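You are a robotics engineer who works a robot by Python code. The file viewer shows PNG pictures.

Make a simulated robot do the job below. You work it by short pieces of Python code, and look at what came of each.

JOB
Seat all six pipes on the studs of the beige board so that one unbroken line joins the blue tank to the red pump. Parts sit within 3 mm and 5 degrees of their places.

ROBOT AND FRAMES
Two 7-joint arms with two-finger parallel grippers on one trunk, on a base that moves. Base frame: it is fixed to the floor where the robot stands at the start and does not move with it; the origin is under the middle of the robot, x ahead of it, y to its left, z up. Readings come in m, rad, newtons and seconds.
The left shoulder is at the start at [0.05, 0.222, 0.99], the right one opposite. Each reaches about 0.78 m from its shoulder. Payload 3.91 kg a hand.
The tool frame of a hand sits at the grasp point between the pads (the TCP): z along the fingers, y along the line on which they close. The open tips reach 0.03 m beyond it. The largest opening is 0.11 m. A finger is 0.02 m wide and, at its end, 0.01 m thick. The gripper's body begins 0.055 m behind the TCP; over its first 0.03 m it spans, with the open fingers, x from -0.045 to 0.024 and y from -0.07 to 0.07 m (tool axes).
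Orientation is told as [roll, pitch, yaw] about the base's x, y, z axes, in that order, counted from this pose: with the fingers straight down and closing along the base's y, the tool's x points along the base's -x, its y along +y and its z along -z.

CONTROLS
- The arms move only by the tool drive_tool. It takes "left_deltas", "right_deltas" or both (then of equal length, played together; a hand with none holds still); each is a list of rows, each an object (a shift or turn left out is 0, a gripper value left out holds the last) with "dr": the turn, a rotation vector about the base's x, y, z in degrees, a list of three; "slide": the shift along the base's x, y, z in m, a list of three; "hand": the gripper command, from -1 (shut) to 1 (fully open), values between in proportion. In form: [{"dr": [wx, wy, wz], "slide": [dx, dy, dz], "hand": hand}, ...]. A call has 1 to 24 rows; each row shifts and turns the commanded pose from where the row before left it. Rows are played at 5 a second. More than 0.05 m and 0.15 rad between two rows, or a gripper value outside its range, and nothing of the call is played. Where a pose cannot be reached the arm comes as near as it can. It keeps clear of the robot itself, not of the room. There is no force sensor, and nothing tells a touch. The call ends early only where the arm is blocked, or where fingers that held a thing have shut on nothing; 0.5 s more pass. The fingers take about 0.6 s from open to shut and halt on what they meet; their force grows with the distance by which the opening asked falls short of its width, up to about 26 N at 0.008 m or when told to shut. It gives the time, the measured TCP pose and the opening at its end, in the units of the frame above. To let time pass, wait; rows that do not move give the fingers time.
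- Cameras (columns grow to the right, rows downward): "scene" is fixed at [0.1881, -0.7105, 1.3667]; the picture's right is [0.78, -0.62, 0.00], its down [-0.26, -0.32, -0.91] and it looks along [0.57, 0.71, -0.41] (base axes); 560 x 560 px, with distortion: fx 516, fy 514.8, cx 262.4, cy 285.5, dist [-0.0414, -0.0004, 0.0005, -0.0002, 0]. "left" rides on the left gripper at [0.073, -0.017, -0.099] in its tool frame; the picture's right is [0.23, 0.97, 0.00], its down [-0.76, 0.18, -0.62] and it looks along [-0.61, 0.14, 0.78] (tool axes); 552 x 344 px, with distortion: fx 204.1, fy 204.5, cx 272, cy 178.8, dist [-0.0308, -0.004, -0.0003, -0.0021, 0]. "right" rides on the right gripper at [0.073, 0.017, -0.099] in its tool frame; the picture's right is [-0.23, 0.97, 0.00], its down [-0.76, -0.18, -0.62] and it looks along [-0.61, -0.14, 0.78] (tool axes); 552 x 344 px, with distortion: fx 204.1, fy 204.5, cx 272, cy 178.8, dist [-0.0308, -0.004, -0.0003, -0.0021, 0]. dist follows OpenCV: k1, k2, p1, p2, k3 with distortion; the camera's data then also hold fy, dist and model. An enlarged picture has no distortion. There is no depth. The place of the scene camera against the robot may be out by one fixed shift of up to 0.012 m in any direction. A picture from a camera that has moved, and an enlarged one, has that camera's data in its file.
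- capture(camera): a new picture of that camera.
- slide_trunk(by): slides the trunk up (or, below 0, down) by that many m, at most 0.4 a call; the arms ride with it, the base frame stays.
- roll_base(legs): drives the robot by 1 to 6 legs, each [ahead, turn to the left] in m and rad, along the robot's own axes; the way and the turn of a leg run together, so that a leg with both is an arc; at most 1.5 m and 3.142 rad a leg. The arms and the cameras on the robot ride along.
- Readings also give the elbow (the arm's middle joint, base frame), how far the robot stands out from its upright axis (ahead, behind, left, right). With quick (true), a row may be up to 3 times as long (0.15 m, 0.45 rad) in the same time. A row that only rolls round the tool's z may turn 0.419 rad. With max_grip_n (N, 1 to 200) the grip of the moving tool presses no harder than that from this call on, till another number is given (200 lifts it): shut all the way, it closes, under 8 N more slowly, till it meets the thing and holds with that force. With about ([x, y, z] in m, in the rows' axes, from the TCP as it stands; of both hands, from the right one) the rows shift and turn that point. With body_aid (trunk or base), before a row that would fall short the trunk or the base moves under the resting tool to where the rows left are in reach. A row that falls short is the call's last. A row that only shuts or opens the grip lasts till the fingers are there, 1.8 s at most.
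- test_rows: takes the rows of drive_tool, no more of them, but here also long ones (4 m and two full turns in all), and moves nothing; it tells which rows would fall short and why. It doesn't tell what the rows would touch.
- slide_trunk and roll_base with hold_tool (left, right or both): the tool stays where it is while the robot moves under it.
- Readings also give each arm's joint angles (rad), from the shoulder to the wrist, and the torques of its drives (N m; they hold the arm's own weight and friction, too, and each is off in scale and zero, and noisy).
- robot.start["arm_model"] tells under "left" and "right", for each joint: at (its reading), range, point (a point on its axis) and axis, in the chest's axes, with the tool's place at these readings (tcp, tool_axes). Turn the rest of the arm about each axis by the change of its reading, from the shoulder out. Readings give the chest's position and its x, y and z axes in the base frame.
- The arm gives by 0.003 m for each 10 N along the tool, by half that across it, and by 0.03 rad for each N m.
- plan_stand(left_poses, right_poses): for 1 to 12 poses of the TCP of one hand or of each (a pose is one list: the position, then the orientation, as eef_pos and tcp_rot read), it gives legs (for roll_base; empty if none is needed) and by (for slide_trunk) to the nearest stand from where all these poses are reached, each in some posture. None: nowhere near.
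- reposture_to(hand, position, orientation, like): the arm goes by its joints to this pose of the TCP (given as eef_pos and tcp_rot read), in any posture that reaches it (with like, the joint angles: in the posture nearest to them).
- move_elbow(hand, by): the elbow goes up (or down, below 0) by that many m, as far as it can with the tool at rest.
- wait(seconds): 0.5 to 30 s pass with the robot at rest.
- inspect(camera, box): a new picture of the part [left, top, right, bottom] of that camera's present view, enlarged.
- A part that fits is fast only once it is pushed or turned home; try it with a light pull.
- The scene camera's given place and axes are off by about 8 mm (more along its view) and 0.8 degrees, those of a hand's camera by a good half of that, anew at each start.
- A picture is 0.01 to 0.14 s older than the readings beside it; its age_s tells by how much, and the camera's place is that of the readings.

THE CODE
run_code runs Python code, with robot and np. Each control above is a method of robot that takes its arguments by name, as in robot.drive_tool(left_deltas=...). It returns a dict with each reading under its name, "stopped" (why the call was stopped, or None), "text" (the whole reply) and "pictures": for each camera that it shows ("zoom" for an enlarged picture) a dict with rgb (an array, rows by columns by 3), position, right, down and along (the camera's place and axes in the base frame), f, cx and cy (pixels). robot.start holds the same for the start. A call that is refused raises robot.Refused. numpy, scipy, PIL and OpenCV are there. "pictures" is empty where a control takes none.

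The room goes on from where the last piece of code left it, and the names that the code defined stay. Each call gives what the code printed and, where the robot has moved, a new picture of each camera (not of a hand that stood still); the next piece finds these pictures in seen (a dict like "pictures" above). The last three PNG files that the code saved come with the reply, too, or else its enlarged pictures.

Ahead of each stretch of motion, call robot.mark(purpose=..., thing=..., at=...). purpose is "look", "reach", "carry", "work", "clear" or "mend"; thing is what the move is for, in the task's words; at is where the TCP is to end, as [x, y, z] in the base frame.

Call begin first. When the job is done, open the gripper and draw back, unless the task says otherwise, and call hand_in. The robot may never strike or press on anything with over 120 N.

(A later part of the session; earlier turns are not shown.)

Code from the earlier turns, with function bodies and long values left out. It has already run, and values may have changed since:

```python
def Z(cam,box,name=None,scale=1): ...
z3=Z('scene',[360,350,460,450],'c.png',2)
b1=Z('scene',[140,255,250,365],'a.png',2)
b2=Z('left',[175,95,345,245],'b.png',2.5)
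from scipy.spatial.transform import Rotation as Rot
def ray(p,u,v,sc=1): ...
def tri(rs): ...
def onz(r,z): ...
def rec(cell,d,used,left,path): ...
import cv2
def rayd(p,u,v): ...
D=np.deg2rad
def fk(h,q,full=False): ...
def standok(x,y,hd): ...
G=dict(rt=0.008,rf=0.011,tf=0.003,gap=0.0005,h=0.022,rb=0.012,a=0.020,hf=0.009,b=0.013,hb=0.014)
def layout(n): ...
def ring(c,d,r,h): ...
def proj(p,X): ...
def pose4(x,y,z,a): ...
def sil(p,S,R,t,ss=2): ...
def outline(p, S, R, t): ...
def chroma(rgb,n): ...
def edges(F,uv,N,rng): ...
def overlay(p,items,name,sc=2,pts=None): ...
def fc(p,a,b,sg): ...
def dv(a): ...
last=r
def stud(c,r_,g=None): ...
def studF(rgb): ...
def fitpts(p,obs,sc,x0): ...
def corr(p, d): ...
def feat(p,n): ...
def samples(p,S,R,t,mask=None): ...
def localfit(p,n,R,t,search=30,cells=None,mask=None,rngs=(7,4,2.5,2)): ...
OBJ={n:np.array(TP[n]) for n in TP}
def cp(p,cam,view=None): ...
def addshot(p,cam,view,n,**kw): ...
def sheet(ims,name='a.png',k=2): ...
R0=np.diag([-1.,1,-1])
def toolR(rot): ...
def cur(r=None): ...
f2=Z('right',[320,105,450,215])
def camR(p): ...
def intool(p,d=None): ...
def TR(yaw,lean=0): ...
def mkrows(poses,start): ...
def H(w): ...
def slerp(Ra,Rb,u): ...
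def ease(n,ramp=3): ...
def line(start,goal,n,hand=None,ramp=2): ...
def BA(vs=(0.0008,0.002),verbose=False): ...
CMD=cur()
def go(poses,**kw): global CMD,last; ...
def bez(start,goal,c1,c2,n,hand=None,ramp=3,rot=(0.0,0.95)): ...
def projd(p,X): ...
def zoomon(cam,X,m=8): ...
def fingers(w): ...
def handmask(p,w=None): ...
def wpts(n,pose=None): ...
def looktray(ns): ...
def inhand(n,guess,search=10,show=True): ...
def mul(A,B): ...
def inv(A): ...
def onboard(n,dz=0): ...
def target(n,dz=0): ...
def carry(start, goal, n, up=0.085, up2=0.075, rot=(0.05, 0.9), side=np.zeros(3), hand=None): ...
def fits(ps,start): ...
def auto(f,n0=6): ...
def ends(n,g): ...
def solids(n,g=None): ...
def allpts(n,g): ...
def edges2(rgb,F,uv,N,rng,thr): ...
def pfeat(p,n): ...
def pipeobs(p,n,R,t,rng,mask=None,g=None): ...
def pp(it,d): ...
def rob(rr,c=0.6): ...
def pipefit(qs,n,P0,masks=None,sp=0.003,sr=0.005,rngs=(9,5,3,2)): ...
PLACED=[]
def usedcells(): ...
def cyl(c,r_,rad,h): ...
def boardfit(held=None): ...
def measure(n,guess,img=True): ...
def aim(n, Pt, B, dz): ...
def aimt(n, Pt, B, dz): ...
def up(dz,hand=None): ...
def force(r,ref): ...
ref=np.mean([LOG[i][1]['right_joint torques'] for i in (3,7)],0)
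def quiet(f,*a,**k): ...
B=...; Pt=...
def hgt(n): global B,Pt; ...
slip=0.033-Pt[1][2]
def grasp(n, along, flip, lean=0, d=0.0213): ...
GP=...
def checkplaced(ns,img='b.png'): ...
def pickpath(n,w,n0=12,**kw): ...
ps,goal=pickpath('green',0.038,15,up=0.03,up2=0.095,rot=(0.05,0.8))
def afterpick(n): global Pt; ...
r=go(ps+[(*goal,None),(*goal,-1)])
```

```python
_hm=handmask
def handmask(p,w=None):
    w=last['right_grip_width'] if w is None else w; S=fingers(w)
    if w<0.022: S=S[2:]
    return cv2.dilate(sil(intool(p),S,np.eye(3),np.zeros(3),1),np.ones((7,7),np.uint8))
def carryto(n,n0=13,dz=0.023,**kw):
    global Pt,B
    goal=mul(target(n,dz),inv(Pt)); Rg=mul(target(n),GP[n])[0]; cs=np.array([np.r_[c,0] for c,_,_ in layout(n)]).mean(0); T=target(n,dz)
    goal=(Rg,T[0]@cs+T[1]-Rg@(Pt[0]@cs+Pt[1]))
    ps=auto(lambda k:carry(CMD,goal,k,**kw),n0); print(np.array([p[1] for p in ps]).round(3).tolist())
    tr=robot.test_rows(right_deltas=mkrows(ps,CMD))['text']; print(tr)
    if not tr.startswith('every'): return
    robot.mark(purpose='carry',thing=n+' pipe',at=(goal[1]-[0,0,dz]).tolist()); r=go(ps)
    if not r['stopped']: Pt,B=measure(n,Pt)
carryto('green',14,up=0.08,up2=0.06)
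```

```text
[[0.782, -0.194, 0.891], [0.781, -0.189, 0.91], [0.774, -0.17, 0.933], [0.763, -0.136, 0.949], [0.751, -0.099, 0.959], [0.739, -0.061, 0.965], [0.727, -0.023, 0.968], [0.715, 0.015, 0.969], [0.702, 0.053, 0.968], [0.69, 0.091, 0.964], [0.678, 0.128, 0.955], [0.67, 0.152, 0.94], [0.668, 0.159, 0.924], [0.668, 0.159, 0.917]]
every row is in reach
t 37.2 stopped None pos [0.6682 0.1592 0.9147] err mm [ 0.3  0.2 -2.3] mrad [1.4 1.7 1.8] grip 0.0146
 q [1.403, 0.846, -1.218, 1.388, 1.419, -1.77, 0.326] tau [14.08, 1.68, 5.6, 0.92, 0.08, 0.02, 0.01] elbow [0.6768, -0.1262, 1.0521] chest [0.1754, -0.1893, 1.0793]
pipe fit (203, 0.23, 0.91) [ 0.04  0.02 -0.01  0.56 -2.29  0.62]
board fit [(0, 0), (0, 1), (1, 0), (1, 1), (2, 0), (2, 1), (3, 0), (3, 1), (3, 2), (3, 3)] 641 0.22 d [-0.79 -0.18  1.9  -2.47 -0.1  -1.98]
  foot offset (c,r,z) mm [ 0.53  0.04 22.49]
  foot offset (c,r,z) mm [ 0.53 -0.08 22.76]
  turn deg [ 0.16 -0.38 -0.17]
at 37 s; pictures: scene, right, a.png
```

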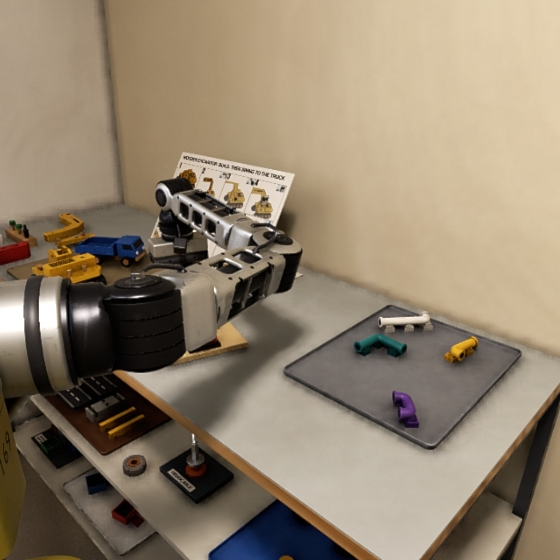

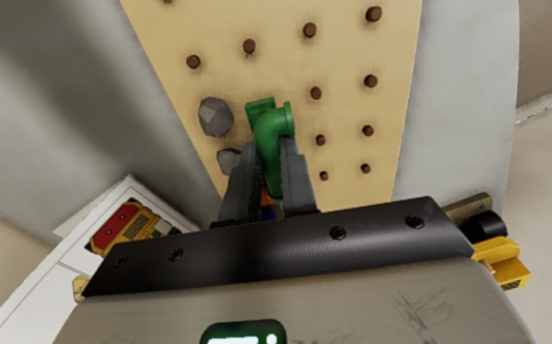

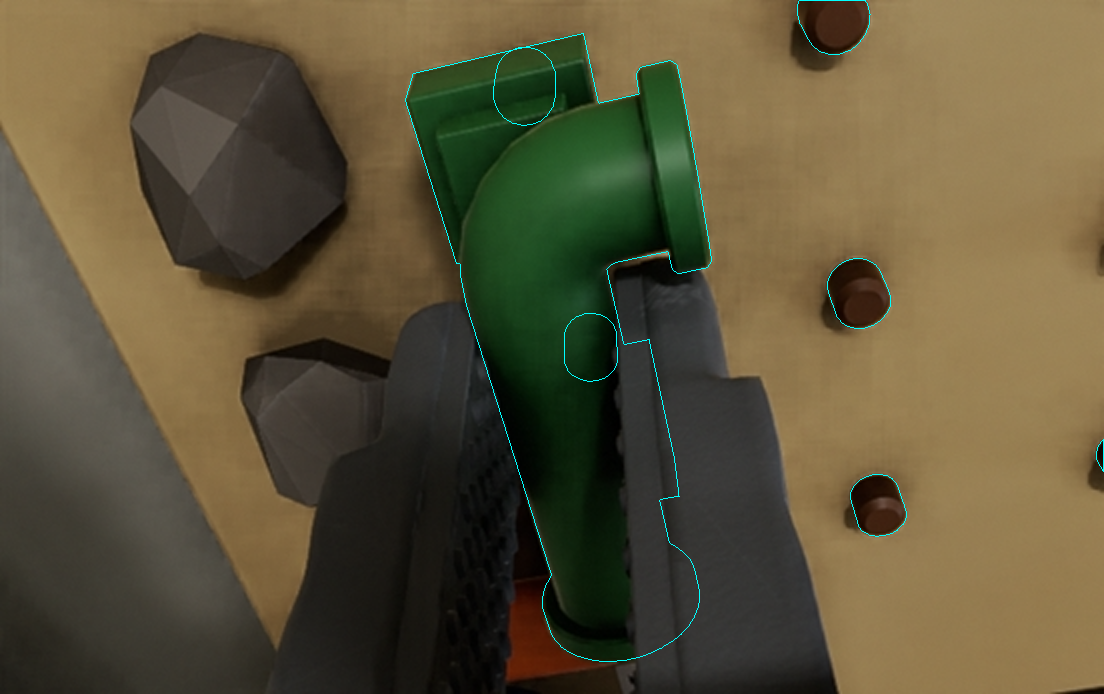

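```python
def offs(n):
    rel=mul(inv(B),Pt); T=onboard(n); return np.array([(rel[0]@np.r_[c,0]+rel[1]-T[0]@np.r_[c,0]-T[1])*1000 for c,_,_ in layout(n)])
def lower(n,turn=False):
    global Pt,B,ref
    goal=(aim if turn else aimt)(n,Pt,B,0.0095)
    robot.mark(purpose='carry',thing=n+' pipe',at=(goal[1]-[0,0,0.0095]).tolist()); r=go(line(CMD,goal,2)); Pt,B=measure(n,Pt); ref=np.array(r['right_joint torques'])
def seat(n):
    global Pt,B
    ps=[(*aimt(n,Pt,B,dz),None) for dz in (0.008,0.004,0.0,-0.003)]
    robot.mark(purpose='work',thing=n+' pipe',at=ps[-2][1].tolist()); r=go(ps); Pt,B=measure(n,Pt); print('force',round(force(r,ref),1))
lower('green')
if abs(offs('green')[:,:2]).max()<1.3: seat('green')
```

```text
t 38.1 stopped None pos [0.6675 0.1583 0.904 ] err mm [-0.5 -1.3  0.1] mrad [0.2 1.  0.8] grip 0.0146
 q [1.377, 0.85, -1.222, 1.396, 1.41, -1.745, 0.328] tau [14.07, 0.91, 5.44, 0.47, 0.03, 0.02, 0.03] elbow [0.6757, -0.1268, 1.0466] chest [0.1754, -0.1893, 1.0793]
pipe fit (193, 0.22, 0.92) [-0.01 -0.06  0.05  1.51 -0.33  2.57]
board fit [(0, 0), (0, 1), (1, 0), (1, 1), (2, 0), (2, 1), (3, 0), (3, 1), (3, 2), (3, 3)] 702 0.24 d [-0.67 -0.28  0.49 -1.08  1.97 -0.62]
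  foot offset (c,r,z) mm [ 1.48 -0.34 10.36]
  foot offset (c,r,z) mm [ 1.48 -0.54 10.57]
  turn deg [ 0.22 -0.3  -0.29]
at 38 s; pictures: scene, right, a.png
```

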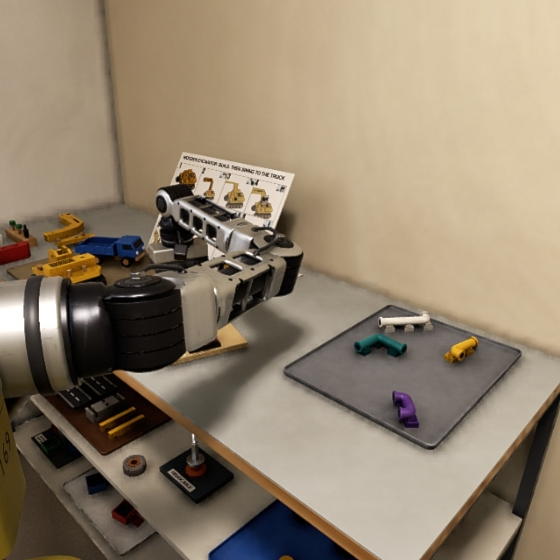

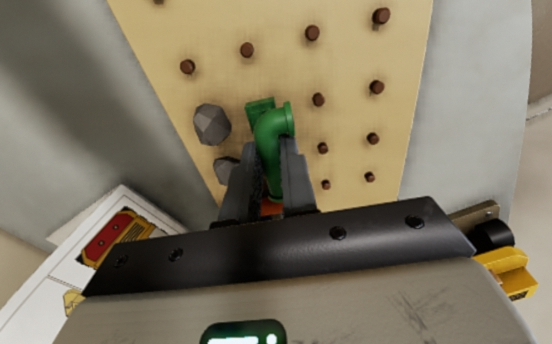

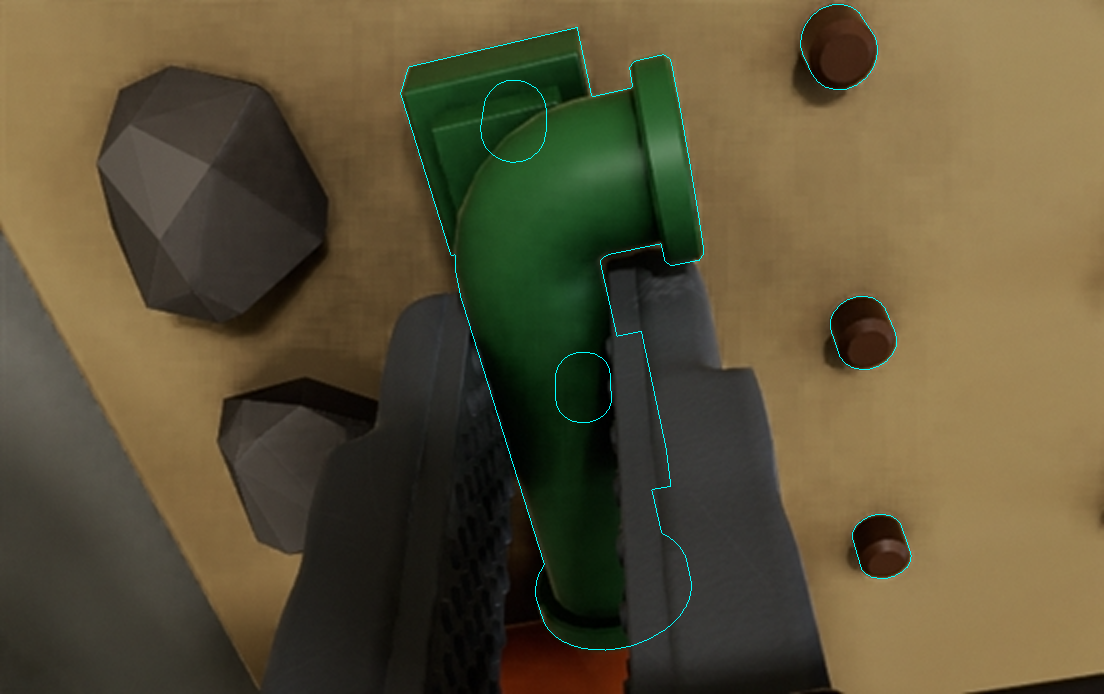

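```python
seat('green')
```

```text
t 39.1 stopped None pos [0.6672 0.1603 0.8941] err mm [-1.6 -0.6  3.7] mrad [2.2 0.5 0.8] grip 0.0146
 q [1.358, 0.846, -1.225, 1.388, 1.398, -1.723, 0.323] tau [12.61, 0.81, 4.78, 0.41, 0.1, 0.1, 0.05] elbow [0.6758, -0.1243, 1.0428] chest [0.1752, -0.1896, 1.0794]
pipe fit (191, 0.25, 0.9) [-0.09 -0.02  0.17  2.34  1.67  0.45]
board fit [(0, 0), (0, 1), (1, 0), (1, 1), (2, 0), (2, 1), (3, 1), (3, 2), (3, 3)] 659 0.24 d [-0.9   0.7   0.39 -1.41  0.6  -0.65]
  foot offset (c,r,z) mm [-0.3  -0.04  0.18]
  foot offset (c,r,z) mm [-0.3  -0.27  0.43]
  turn deg [ 0.38 -0.36 -0.32]
force -2.9
at 39 s; pictures: scene, right, a.png
```

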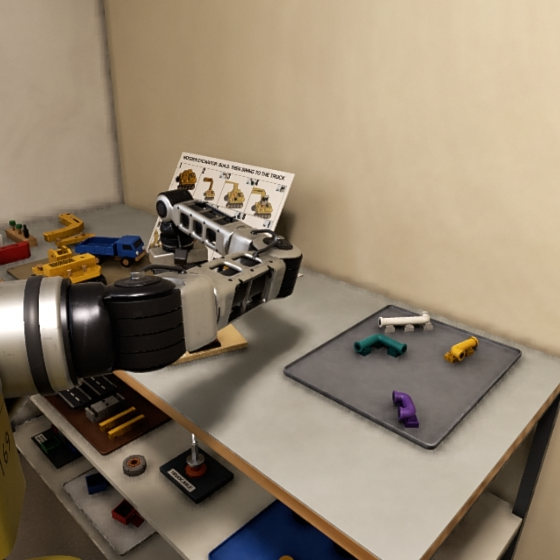

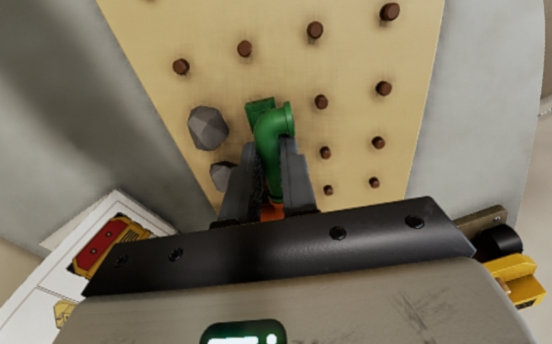

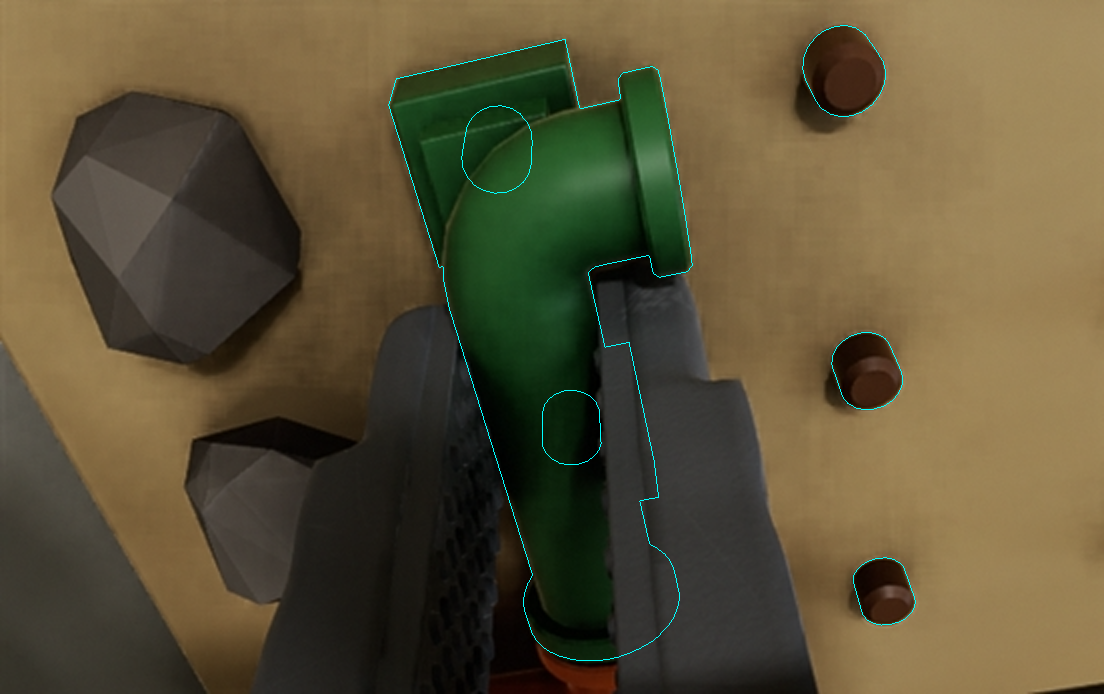

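```python
def release(n,w,rise=0.04):
    robot.mark(purpose='work',thing=n+' pipe',at=cur()[1].tolist())
    r=go([up(-0.004)]); print('press',round(force(r,ref),1))
    robot.mark(purpose='clear',thing=n+' pipe',at=(CMD[1]+[0,0,rise+0.006]).tolist())
    r=go([up(0.0055),up(0.0055,H(w)),up(0.018),up(rise+0.006)]); PLACED.append(n)
release('green',0.024); checkplaced(['green'])
ps,goal=pickpath('yellow',0.04,18,up=0.03,up2=0.10,rot=(0.05,0.85))
print(np.array([p[1] for p in ps]).round(3).tolist()); print(robot.test_rows(right_deltas=mkrows(ps,CMD))['text'])
```

```text
t 39.6 stopped None pos [0.6671 0.1603 0.894 ] err mm [-1.7 -0.6  7.6] mrad [ 3.4  1.3 -1.2] grip 0.0146
 q [1.356, 0.845, -1.225, 1.384, 1.396, -1.723, 0.321] tau [8.29, -0.06, 2.3, 0.29, 0.1, 0.4, 0.03] elbow [0.6737, -0.1234, 1.0409] chest [0.175, -0.1891, 1.0797]
press -11.9
t 41.0 stopped None pos [0.6666 0.1622 0.9314] err mm [-2.2  1.3 -1. ] mrad [4.6 2.  1.8] grip 0.0236
 q [1.422, 0.833, -1.194, 1.375, 1.417, -1.808, 0.325] tau [14.02, 1.2, 5.49, 0.44, 0.01, -0.09, 0.04] elbow [0.6752, -0.119, 1.0588] chest [0.1747, -0.1899, 1.0797]
board fit [(0, 0), (1, 0), (1, 1), (2, 0), (2, 1), (3, 1), (3, 2), (3, 3)] 472 0.22 d [-1.49  1.09  1.4  -2.54  0.69 -1.36]
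green (304, 0.28, 0.88) [[-0.2, -0.4, 0.8], [-0.2, -0.4, 1.0]] [ 0.1 -0.3 -0.1]
[[0.671, 0.158, 0.94], [0.681, 0.143, 0.947], [0.698, 0.117, 0.954], [0.721, 0.083, 0.959], [0.744, 0.049, 0.963], [0.766, 0.015, 0.967], [0.789, -0.019, 0.969], [0.812, -0.053, 0.971], [0.835, -0.087, 0.972], [0.858, -0.121, 0.972], [0.881, -0.155, 0.97], [0.903, -0.189, 0.967], [0.926, -0.223, 0.962], [0.948, -0.256, 0.952], [0.969, -0.286, 0.934], [0.979, -0.301, 0.91], [0.981, -0.304, 0.892], [0.981, -0.305, 0.885]]
every row is in reach
at 41 s; pictures: scene, right, b.png
```

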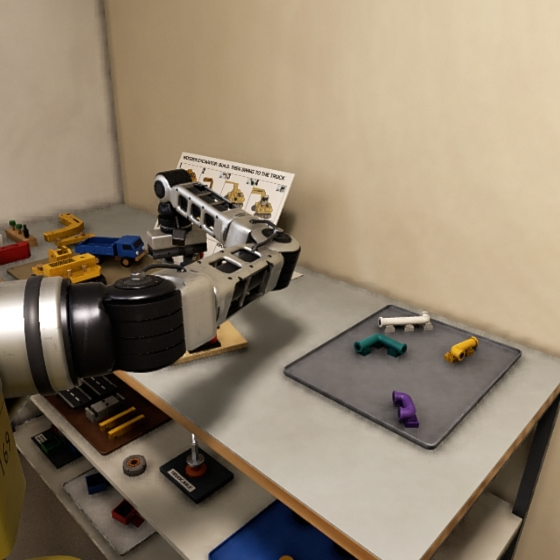

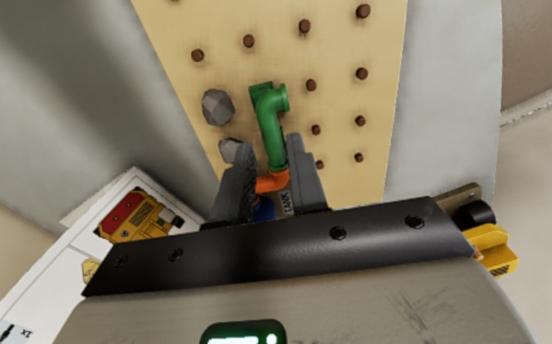

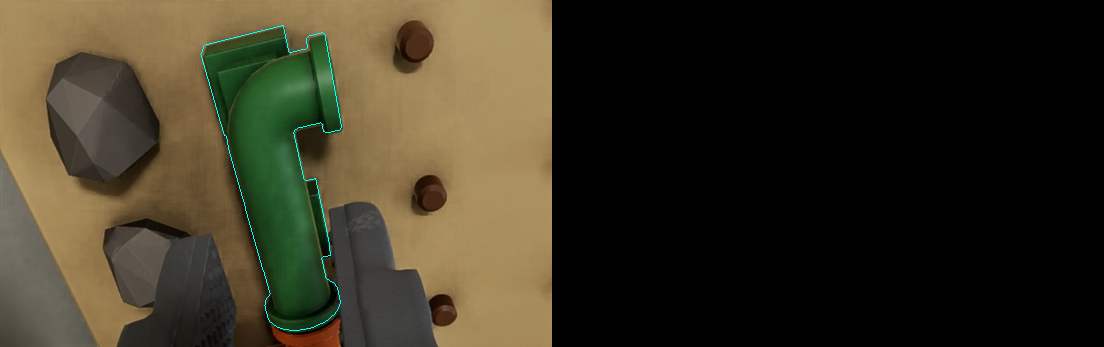

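```python
def pick(n,ps,goal):
    robot.mark(purpose='reach',thing=n+' pipe',at=goal[1].tolist())
    r=go(ps)
    if r['stopped']: return False
    afterpick(n); d=(Pt[1]-inv(GP[n])[1])*1000
    if abs(d).max()>2.6: print('off plan'); return False
    r=go([(*CMD,-1)]); afterpick(n); return True
ps,goal=pickpath('yellow',0.04,19,up=0.03,up2=0.115,rot=(0.05,0.8))
tr=robot.test_rows(right_deltas=mkrows(ps,CMD))['text']; print(tr)
if tr.startswith('every'): pick('yellow',ps,goal)
```

```text
every row is in reach
t 45.1 stopped None pos [ 0.981  -0.3071  0.8859] err mm [ 0.2 -2.5  1.4] mrad [3.3 3.3 3.4] grip 0.0396
 q [1.215, 1.66, -1.319, 0.749, 1.623, -1.393, 0.363] tau [3.31, 5.49, 3.88, -0.77, -0.01, 0.1, 0.04] elbow [0.6707, -0.3544, 1.085] chest [0.1765, -0.19, 1.0787]
held (290, 0.15, 0.98) [-1.1 -1.9 -0.5 -4.   6.9  0.9] vs plan mm [-0.4  0.4  0.9] [-0.04  0.19  0.22]
t 45.9 stopped None pos [ 0.981  -0.3071  0.8859] err mm [ 0.2 -2.5  1.4] mrad [3.3 3.3 3.4] grip 0.0148
 q [1.215, 1.66, -1.321, 0.749, 1.623, -1.391, 0.363] tau [3.16, 5.81, 4.0, -0.76, -0.02, 0.08, 0.08] elbow [0.6707, -0.3544, 1.085] chest [0.1765, -0.1899, 1.0787]
held (72, 0.32, 0.74) [-0.6  1.2 -2.2  1.7 -0.9  3.1] vs plan mm [-0.2  3.4 -0.9] [ 0.29 -0.26  0.35]
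at 46 s; pictures: scene, right, a.png
```

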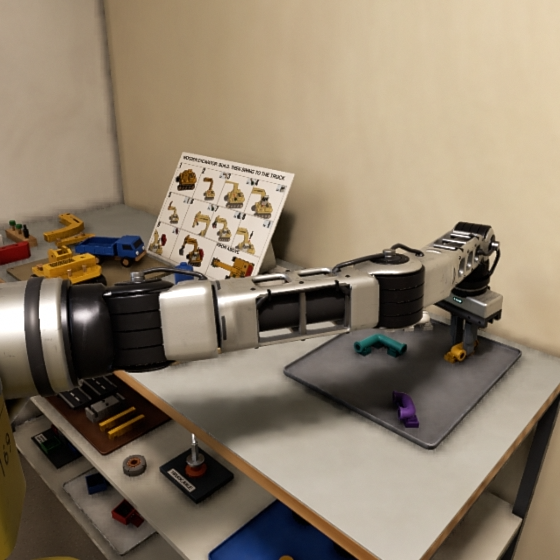

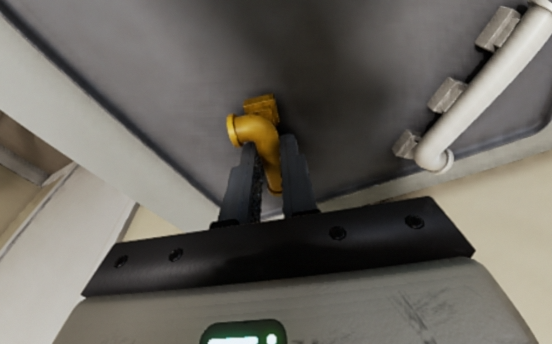

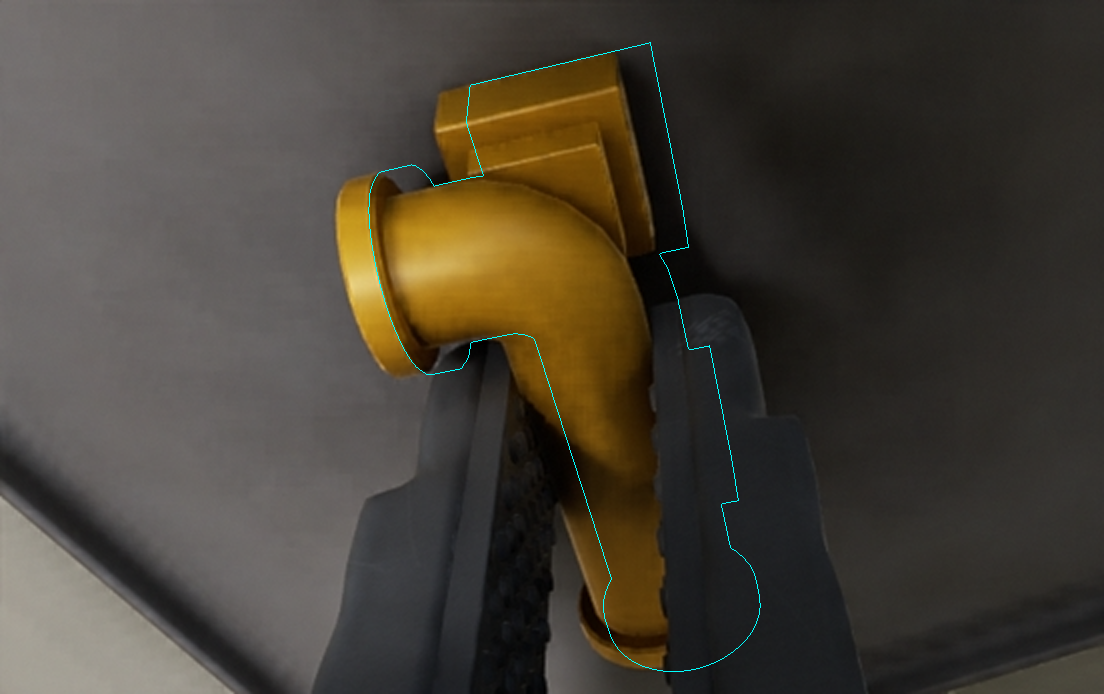

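```python
def afterpick(n):
    global Pt
    p=zoomon('right',wpts(n),8); best=None
    for g in (inv(GP[n]),mul(inv(cur()),pose4(*OBJ[n]))):
        o=pipefit([intool(p)],n,g,[handmask(p)] if n!='purple' else None,rngs=(14,9,5,3,2))
        if best is None or o['q'][0]*o['q'][2]>best['q'][0]*best['q'][2]: best=o
    o=best; Pt=o['P']
    print('held',o['q'],'vs plan mm',((Pt[1]-inv(GP[n])[1])*1000).round(1),np.rad2deg(Rot.from_matrix(Pt[0]@GP[n][0]).as_rotvec()).round(2))
    overlay(intool(p),[(solids(n),*Pt)],'a.png',2); return o['q']
q=afterpick('yellow')
if q[0]>150 and q[2]>0.85: carryto('yellow',18,up=0.08,up2=0.06,rot=(0.1,0.9))
```

```text
held (208, 0.16, 0.96) vs plan mm [-0.5 -0.3  0.8] [0.01 0.09 0.2 ]
[[0.98, -0.304, 0.893], [0.976, -0.298, 0.912], [0.96, -0.277, 0.932], [0.935, -0.244, 0.946], [0.91, -0.21, 0.954], [0.885, -0.176, 0.96], [0.859, -0.142, 0.964], [0.833, -0.108, 0.967], [0.807, -0.073, 0.969], [0.782, -0.039, 0.97], [0.756, -0.004, 0.97], [0.73, 0.03, 0.969], [0.704, 0.064, 0.966], [0.679, 0.099, 0.962], [0.653, 0.132, 0.954], [0.636, 0.156, 0.941], [0.629, 0.165, 0.926], [0.628, 0.166, 0.918]]
every row is in reach
t 50.0 stopped None pos [0.6274 0.1659 0.9186] err mm [-1.1  0.4  0.2] mrad [ 3.7  5.2 -1.4] grip 0.0148
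 q [1.393, 0.892, -1.229, 1.611, 1.398, -1.651, 0.501] tau [13.34, 1.66, 5.73, 0.69, -0.05, 0.15, 0.01] elbow [0.6819, -0.1353, 1.0487] chest [0.1742, -0.1895, 1.0783]
pipe fit (193, 0.19, 0.9) [-0.03 -0.05  0.1   0.28  2.65 -0.68]
board fit [(0, 0), (1, 0), (2, 0), (3, 0), (3, 1), (3, 2), (3, 3)] 495 0.24 d [-1.08  0.32  1.02 -4.85  0.18  0.05]
  foot offset (c,r,z) mm [ 0.98 -0.9  23.87]
  foot offset (c,r,z) mm [ 0.98 -1.1  23.94]
  turn deg [-0.06 -0.1  -0.28]
at 50 s; pictures: scene, right, a.png
```

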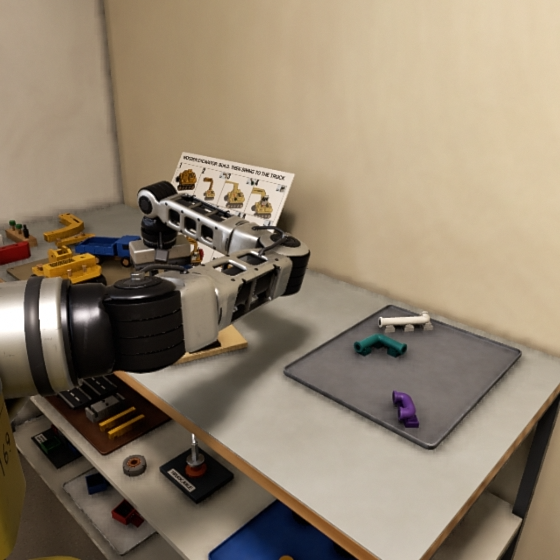

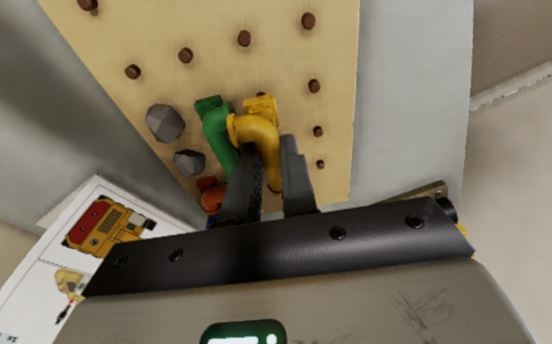

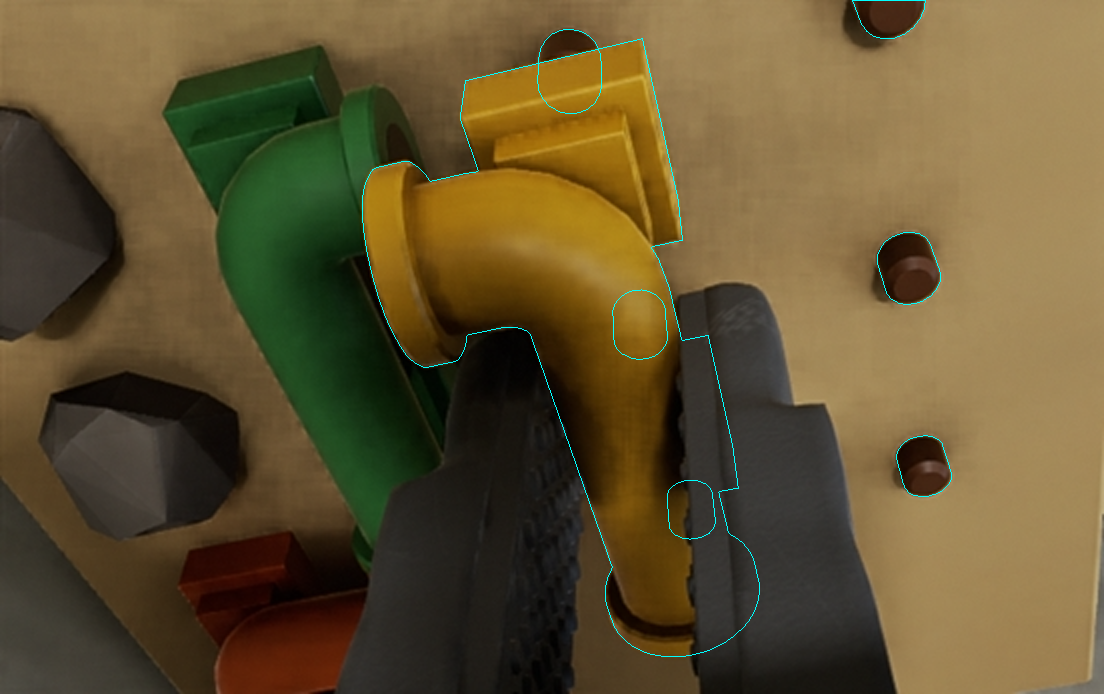

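```python
def lower(n,bias=(0,0),turn=False):
    global Pt,B,ref
    goal=(aim if turn else aimt)(n,Pt,B,0.0095); goal=(goal[0],goal[1]+pose4(*OBJ['board'])[0]@np.r_[bias,0]/1000)
    robot.mark(purpose='carry',thing=n+' pipe',at=(goal[1]-[0,0,0.0095]).tolist()); r=go(line(CMD,goal,2)); Pt,B=measure(n,Pt); ref=np.array(r['right_joint torques'])
lower('yellow',(0,-0.5))
if abs(offs('yellow')[:,:2]).max()<1.7 and not last['stopped']: seat('yellow')
```

```text
t 50.8 stopped None pos [0.6284 0.166  0.9041] err mm [-0.7 -0.4  0.1] mrad [ 3.2  3.3 -1.6] grip 0.0148
 q [1.363, 0.897, -1.237, 1.613, 1.381, -1.62, 0.496] tau [14.08, 0.75, 5.89, 0.35, -0.1, 0.1, -0.03] elbow [0.6805, -0.139, 1.044] chest [0.1742, -0.1895, 1.0783]
pipe fit (192, 0.15, 0.97) [ 0.01  0.02 -0.05  0.47  1.3   1.43]
board fit [(0, 0), (1, 0), (2, 0), (3, 0), (3, 1), (3, 2), (3, 3)] 545 0.25 d [-1.28  0.69  0.6  -3.2  -0.42  0.53]
  foot offset (c,r,z) mm [0.82 0.51 8.92]
  foot offset (c,r,z) mm [0.82 0.27 9.07]
  turn deg [-0.02 -0.21 -0.34]
t 51.9 stopped None pos [0.6281 0.1669 0.8966] err mm [-0.8 -0.4  4.6] mrad [ 3.2  3.3 -1.6] grip 0.0148
 q [1.346, 0.894, -1.241, 1.607, 1.37, -1.604, 0.496] tau [10.89, 0.93, 4.14, 0.21, 0.17, -0.03, 0.01] elbow [0.6778, -0.1391, 1.0391] chest [0.1739, -0.1897, 1.0785]
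pipe fit (217, 0.21, 0.97) [-0.06 -0.02  0.13  0.57 -0.89 -0.34]
board fit [(0, 0), (1, 0), (2, 0), (3, 0), (3, 1), (3, 2), (3, 3)] 586 0.26 d [-1.47  0.38 -0.02 -2.28 -1.37  0.04]
  foot offset (c,r,z) mm [ 0.02 -0.27  0.66]
  foot offset (c,r,z) mm [ 0.02 -0.51  0.81]
  turn deg [-0.04 -0.21 -0.35]
force -6.4
at 52 s; pictures: scene, right, a.png
```

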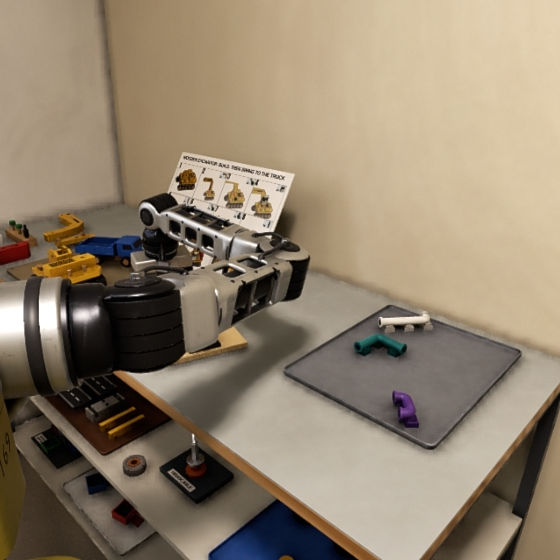

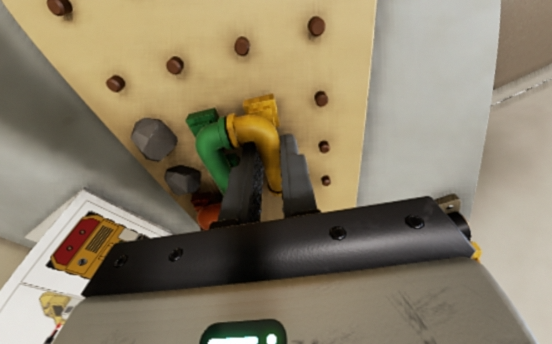

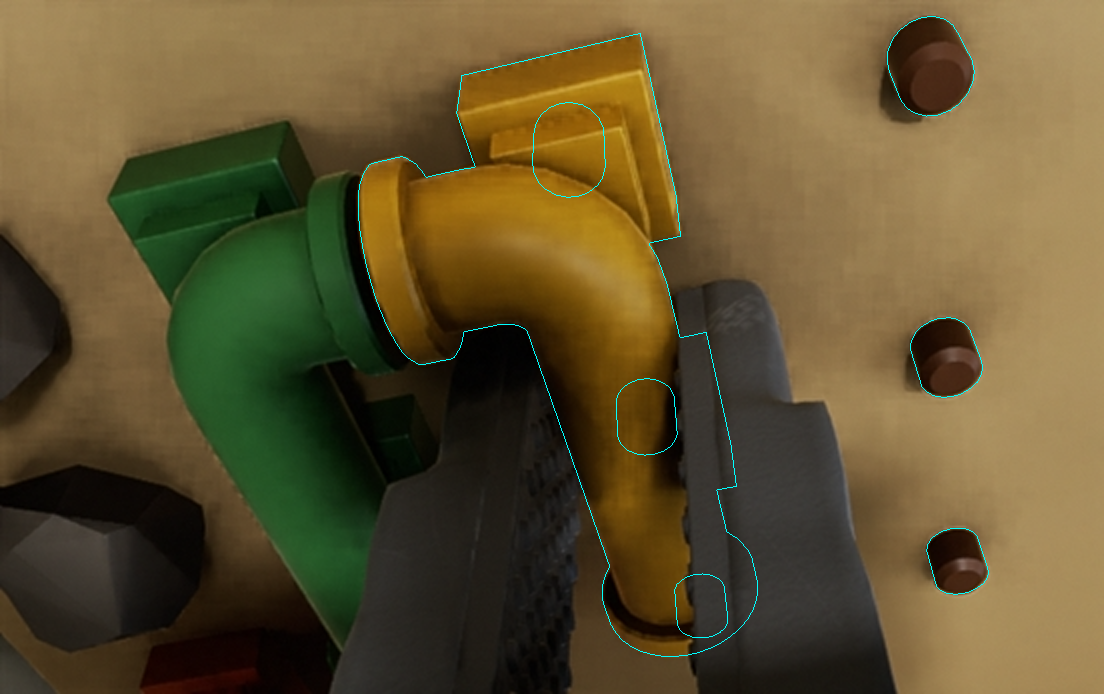

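```python
release('yellow',0.024); checkplaced(['green','yellow'])
for uv in [(319,117),(356,106),(410,103),(502,208),(580,213),(688,325),(895,524)]:
    o,d=ray(intool(f2),*uv,2); print(uv,((o+d*(0.0095-o[0])/d[0]-[0,0.055,0])*1000).round(1))
ps,goal=pickpath('purple',0.08,19,up=0.04,up2=0.12,rot=(0.05,0.85),side=np.array([0.03,0,0]))
print(np.array([p[1] for p in ps]).round(3).tolist()); print(robot.test_rows(right_deltas=mkrows(ps,CMD))['text'])
x,e=tri([ray(cp(b1,'scene'),678,657,2),ray(cp(b2,'left',0),297,473,2.5)]); print('pump top',x,e)
x,e=tri([ray(cp(b1,'scene'),443,81,2),ray(cp(b2,'left',0),972,818,2.5)]); print('tank top',x,e)
```

```text
t 52.4 stopped None pos [0.6281 0.1668 0.8965] err mm [-0.8 -0.5  8.5] mrad [ 5.9  1.7 -1.8] grip 0.0148
 q [1.344, 0.894, -1.239, 1.609, 1.367, -1.599, 0.496] tau [7.46, 0.95, 2.49, 0.71, 0.14, 0.2, 0.08] elbow [0.6778, -0.1391, 1.0391] chest [0.174, -0.1905, 1.079]
press -12.9
t 53.8 stopped None pos [0.6262 0.1658 0.9361] err mm [-2.7 -1.5  2.1] mrad [ 6.1  2.6 -1.6] grip 0.0239
 q [1.436, 0.888, -1.236, 1.607, 1.422, -1.676, 0.506] tau [13.54, 0.5, 5.69, 0.31, -0.09, 0.06, 0.02] elbow [0.6809, -0.1366, 1.0587] chest [0.1738, -0.1898, 1.0806]
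board fit [(1, 0), (2, 0), (3, 0), (3, 1), (3, 2), (3, 3)] 410 0.22 d [-0.63  0.28  0.07 -3.61 -0.77 -1.09]
green (224, 0.2, 0.91) [[-0.2, -0.5, 0.6], [-0.2, -0.6, 0.7]] [ 0.2 -0.3 -0.1]
yellow (304, 0.19, 0.96) [[-0.1, -0.3, 0.8], [-0.1, -0.5, 0.8]] [ 0.  -0.1 -0.3]
(319, 117) [ 9.5 -0.1 28.3]
(356, 106) [ 9.5  4.  29.1]
(410, 103) [ 9.5  8.9 27.2]
(502, 208) [9.5 8.6 3.2]
(580, 213) [ 9.5 13.8 -0.1]
(688, 325) [  9.5  13.5 -18.4]
(895, 524) [  9.5  13.8 -41.4]
[[0.63, 0.166, 0.941], [0.636, 0.155, 0.951], [0.645, 0.132, 0.959], [0.657, 0.101, 0.965], [0.668, 0.069, 0.97], [0.679, 0.037, 0.974], [0.689, 0.005, 0.977], [0.698, -0.027, 0.98], [0.707, -0.06, 0.981], [0.716, -0.092, 0.982], [0.724, -0.125, 0.983], [0.732, -0.158, 0.982], [0.74, -0.191, 0.98], [0.747, -0.224, 0.976], [0.754, -0.256, 0.97], [0.759, -0.288, 0.961], [0.763, -0.318, 0.945], [0.765, -0.34, 0.921], [0.765, -0.348, 0.897], [0.765, -0.35, 0.881], [0.765, -0.35, 0.876]]
every row is in reach
pump top [0.63315608 0.00915838 0.905906  ] [np.float64(0.0003744459543568166), np.float64(0.000374445954356919)]
tank top [0.73069808 0.2538196  0.91774248] [np.float64(0.0005962267320762567), np.float64(0.000596226732076175)]
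at 54 s; pictures: scene, right, b.png
```

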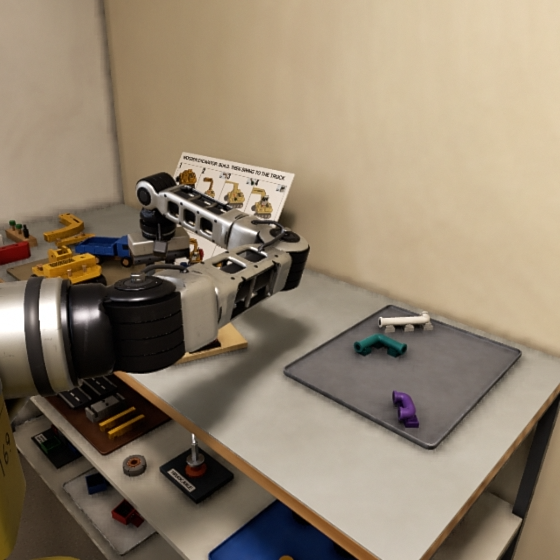

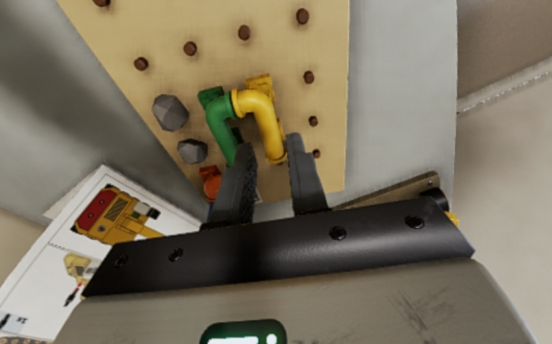

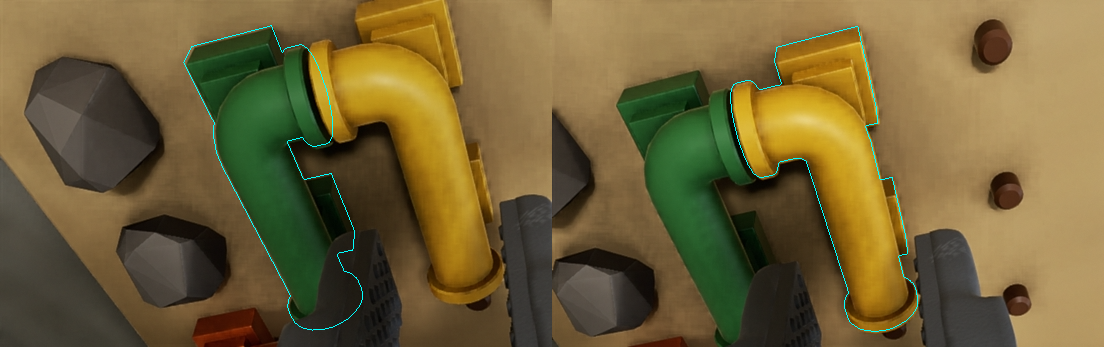

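```python
q=cp(z3,'scene')
for uv in [(200,762),(400,868),(600,970)]: print([onz(ray(q,*uv,2),z).round(4).tolist() for z in (0.8434,0.847)])
goal=mul(pose4(*OBJ['purple']),GP['purple'])
S=[np.array([[x,sg*(0.036+y),z] for x in(-.01,.01) for y in(0,.01) for z in(0.030,0.0)]) for sg in(-1,1)]
print([(X@goal[0].T+goal[1])[::2].round(4).tolist() for X in S])
overlay(q,[(S,*goal)],'a.png',2);
```

```text
[[0.723, -0.3265, 0.8434], [0.7192, -0.3293, 0.847]]
[[0.7267, -0.3579, 0.8434], [0.7229, -0.3604, 0.847]]
[[0.7308, -0.3872, 0.8434], [0.727, -0.3895, 0.847]]
[[[0.7496, -0.3837, 0.8456], [0.7431, -0.3914, 0.8456], [0.7343, -0.3708, 0.8456], [0.7278, -0.3785, 0.8456]], [[0.7961, -0.3288, 0.8456], [0.8025, -0.3211, 0.8456], [0.7808, -0.3159, 0.8456], [0.7873, -0.3082, 0.8456]]]
at 54 s; pictures: a.png
```

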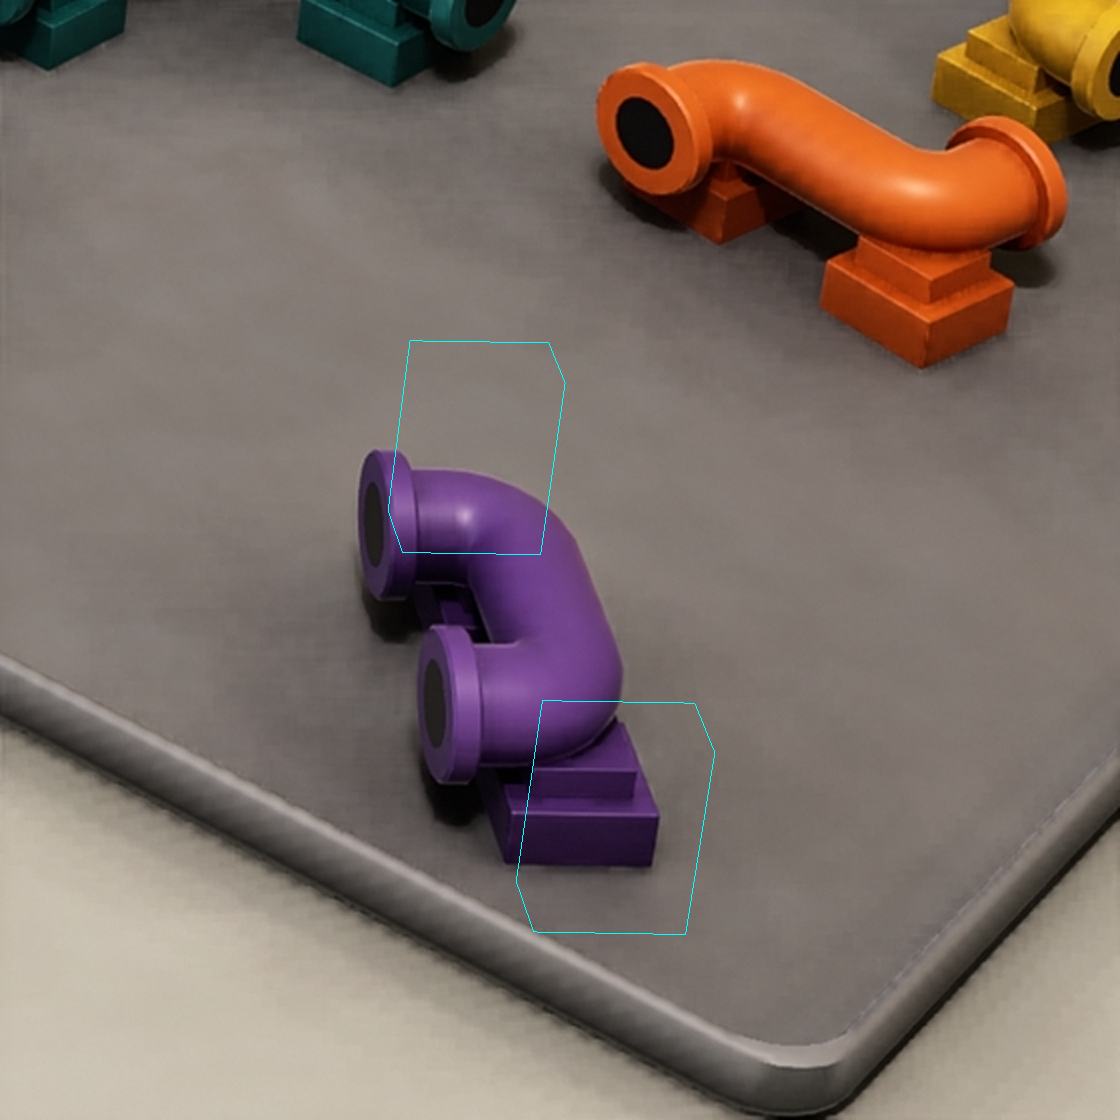

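```python
GP['purple']=(TR(D(-90)),np.array([0.02,-0.0015,0.0322]))
goal=mul(pose4(*OBJ['purple']),GP['purple']); pre=(goal[0],goal[1]+[0,0,0.032])
ps=auto(lambda k:carry(CMD,pre,k,hand=H(0.070),up=0.04,up2=0.07,rot=(0.03,0.95),side=np.array([0.03,0,0])),18)
tr=robot.test_rows(right_deltas=mkrows(ps,CMD))['text']; print(tr,len(ps))
if tr.startswith('every'):
    robot.mark(purpose='reach',thing='purple pipe',at=goal[1].tolist()); r=go(ps)
    g=mul(inv(cur()),pose4(*OBJ['purple'])); p=zoomon('right',wpts('purple'),25); o=pipefit([intool(p)],'purple',g,None,rngs=(14,9,5,3,2)); print(o['q'],(o['x']*1000).round(1))
    overlay(intool(p),[(solids('purple'),*o['P'])],'a.png',2)
    gt=mul(o['P'],GP['purple']); print('to go',(cur()[0]@gt[1]*1000).round(1),np.rad2deg(Rot.from_matrix(gt[0]).as_rotvec()).round(2))
```

```text
every row is in reach 19
t 57.9 stopped None pos [ 0.766  -0.351   0.9083] err mm [-0.3 -0.2  0.7] mrad [1.4 0.1 3.2] grip 0.0701
 q [1.478, 2.381, -1.501, 1.841, 1.637, -1.557, 1.323] tau [-3.43, 1.32, 5.86, -0.35, 0.02, 0.02, 0.08] elbow [0.5185, -0.5058, 1.1006] chest [0.1759, -0.189, 1.0801]
(355, 0.24, 0.96) [ 0.3 -0.5 -0.8  2.   0.6  1.4]
to go [ -0.2   0.1 -31.9] [ 0.17 -0.02  0.26]
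at 58 s; pictures: scene, right, a.png
```

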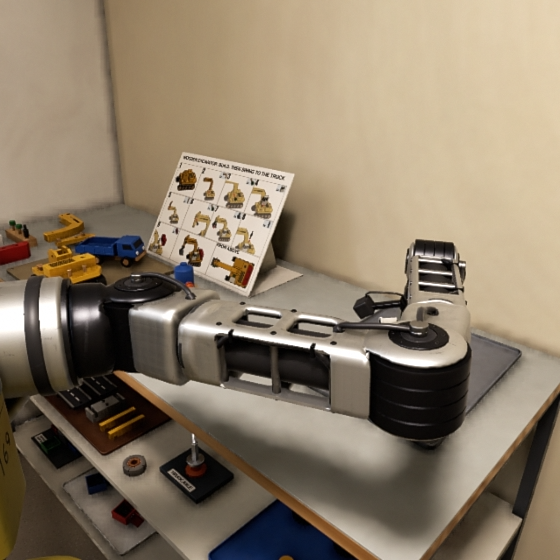

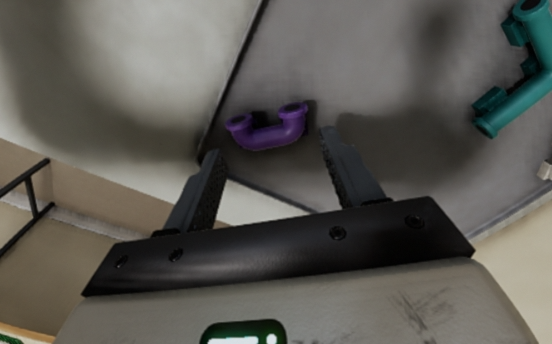

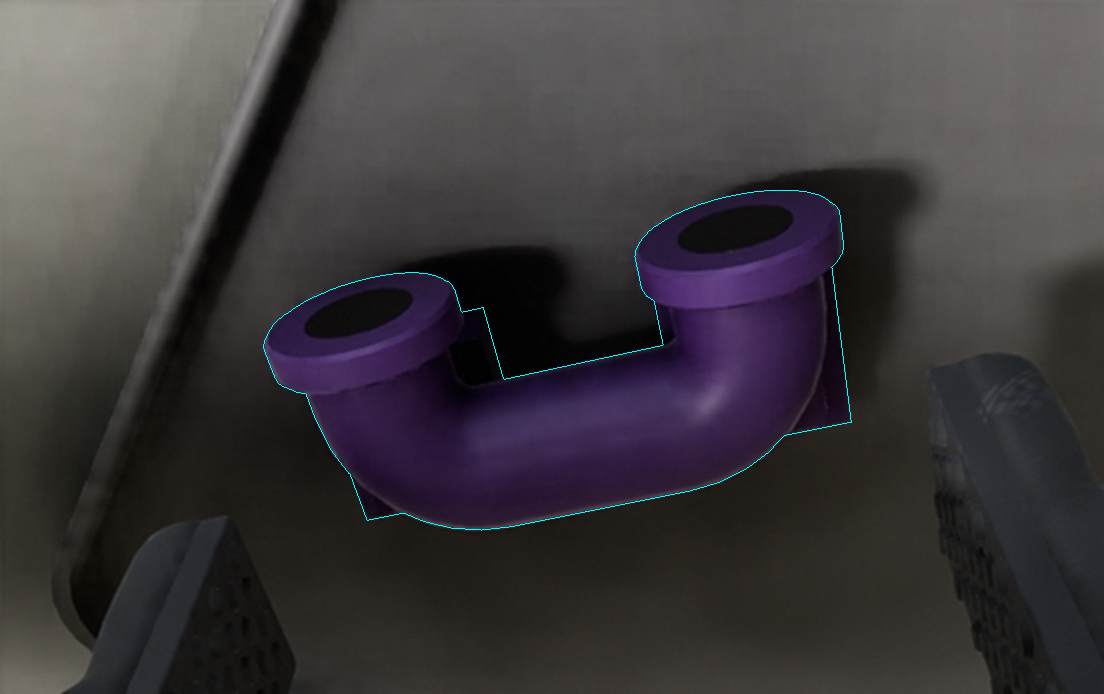

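```python
goal=(CMD[0],CMD[1]+[0.0003,0.0005,-0.0322])
robot.mark(purpose='reach',thing='purple pipe',at=goal[1].tolist())
r=go(line(CMD,goal,3)+[(*goal,None),(*goal,-1)]); q=afterpick('purple')
```

```text
t 59.8 stopped None pos [ 0.7653 -0.3502  0.8765] err mm [-1.3  0.1  1.1] mrad [1.3 1.5 2.2] grip 0.0592
 q [1.497, 2.377, -1.6, 1.85, 1.599, -1.478, 1.33] tau [-3.93, 0.81, 5.65, -0.36, 0.07, 0.0, 0.05] elbow [0.5205, -0.5035, 1.0896] chest [0.176, -0.1902, 1.0774]
held (459, 0.25, 0.95) vs plan mm [-1.4 -0.2 -0.1] [-0.23 -0.18  0.17]
at 60 s; pictures: scene, right, a.png
```

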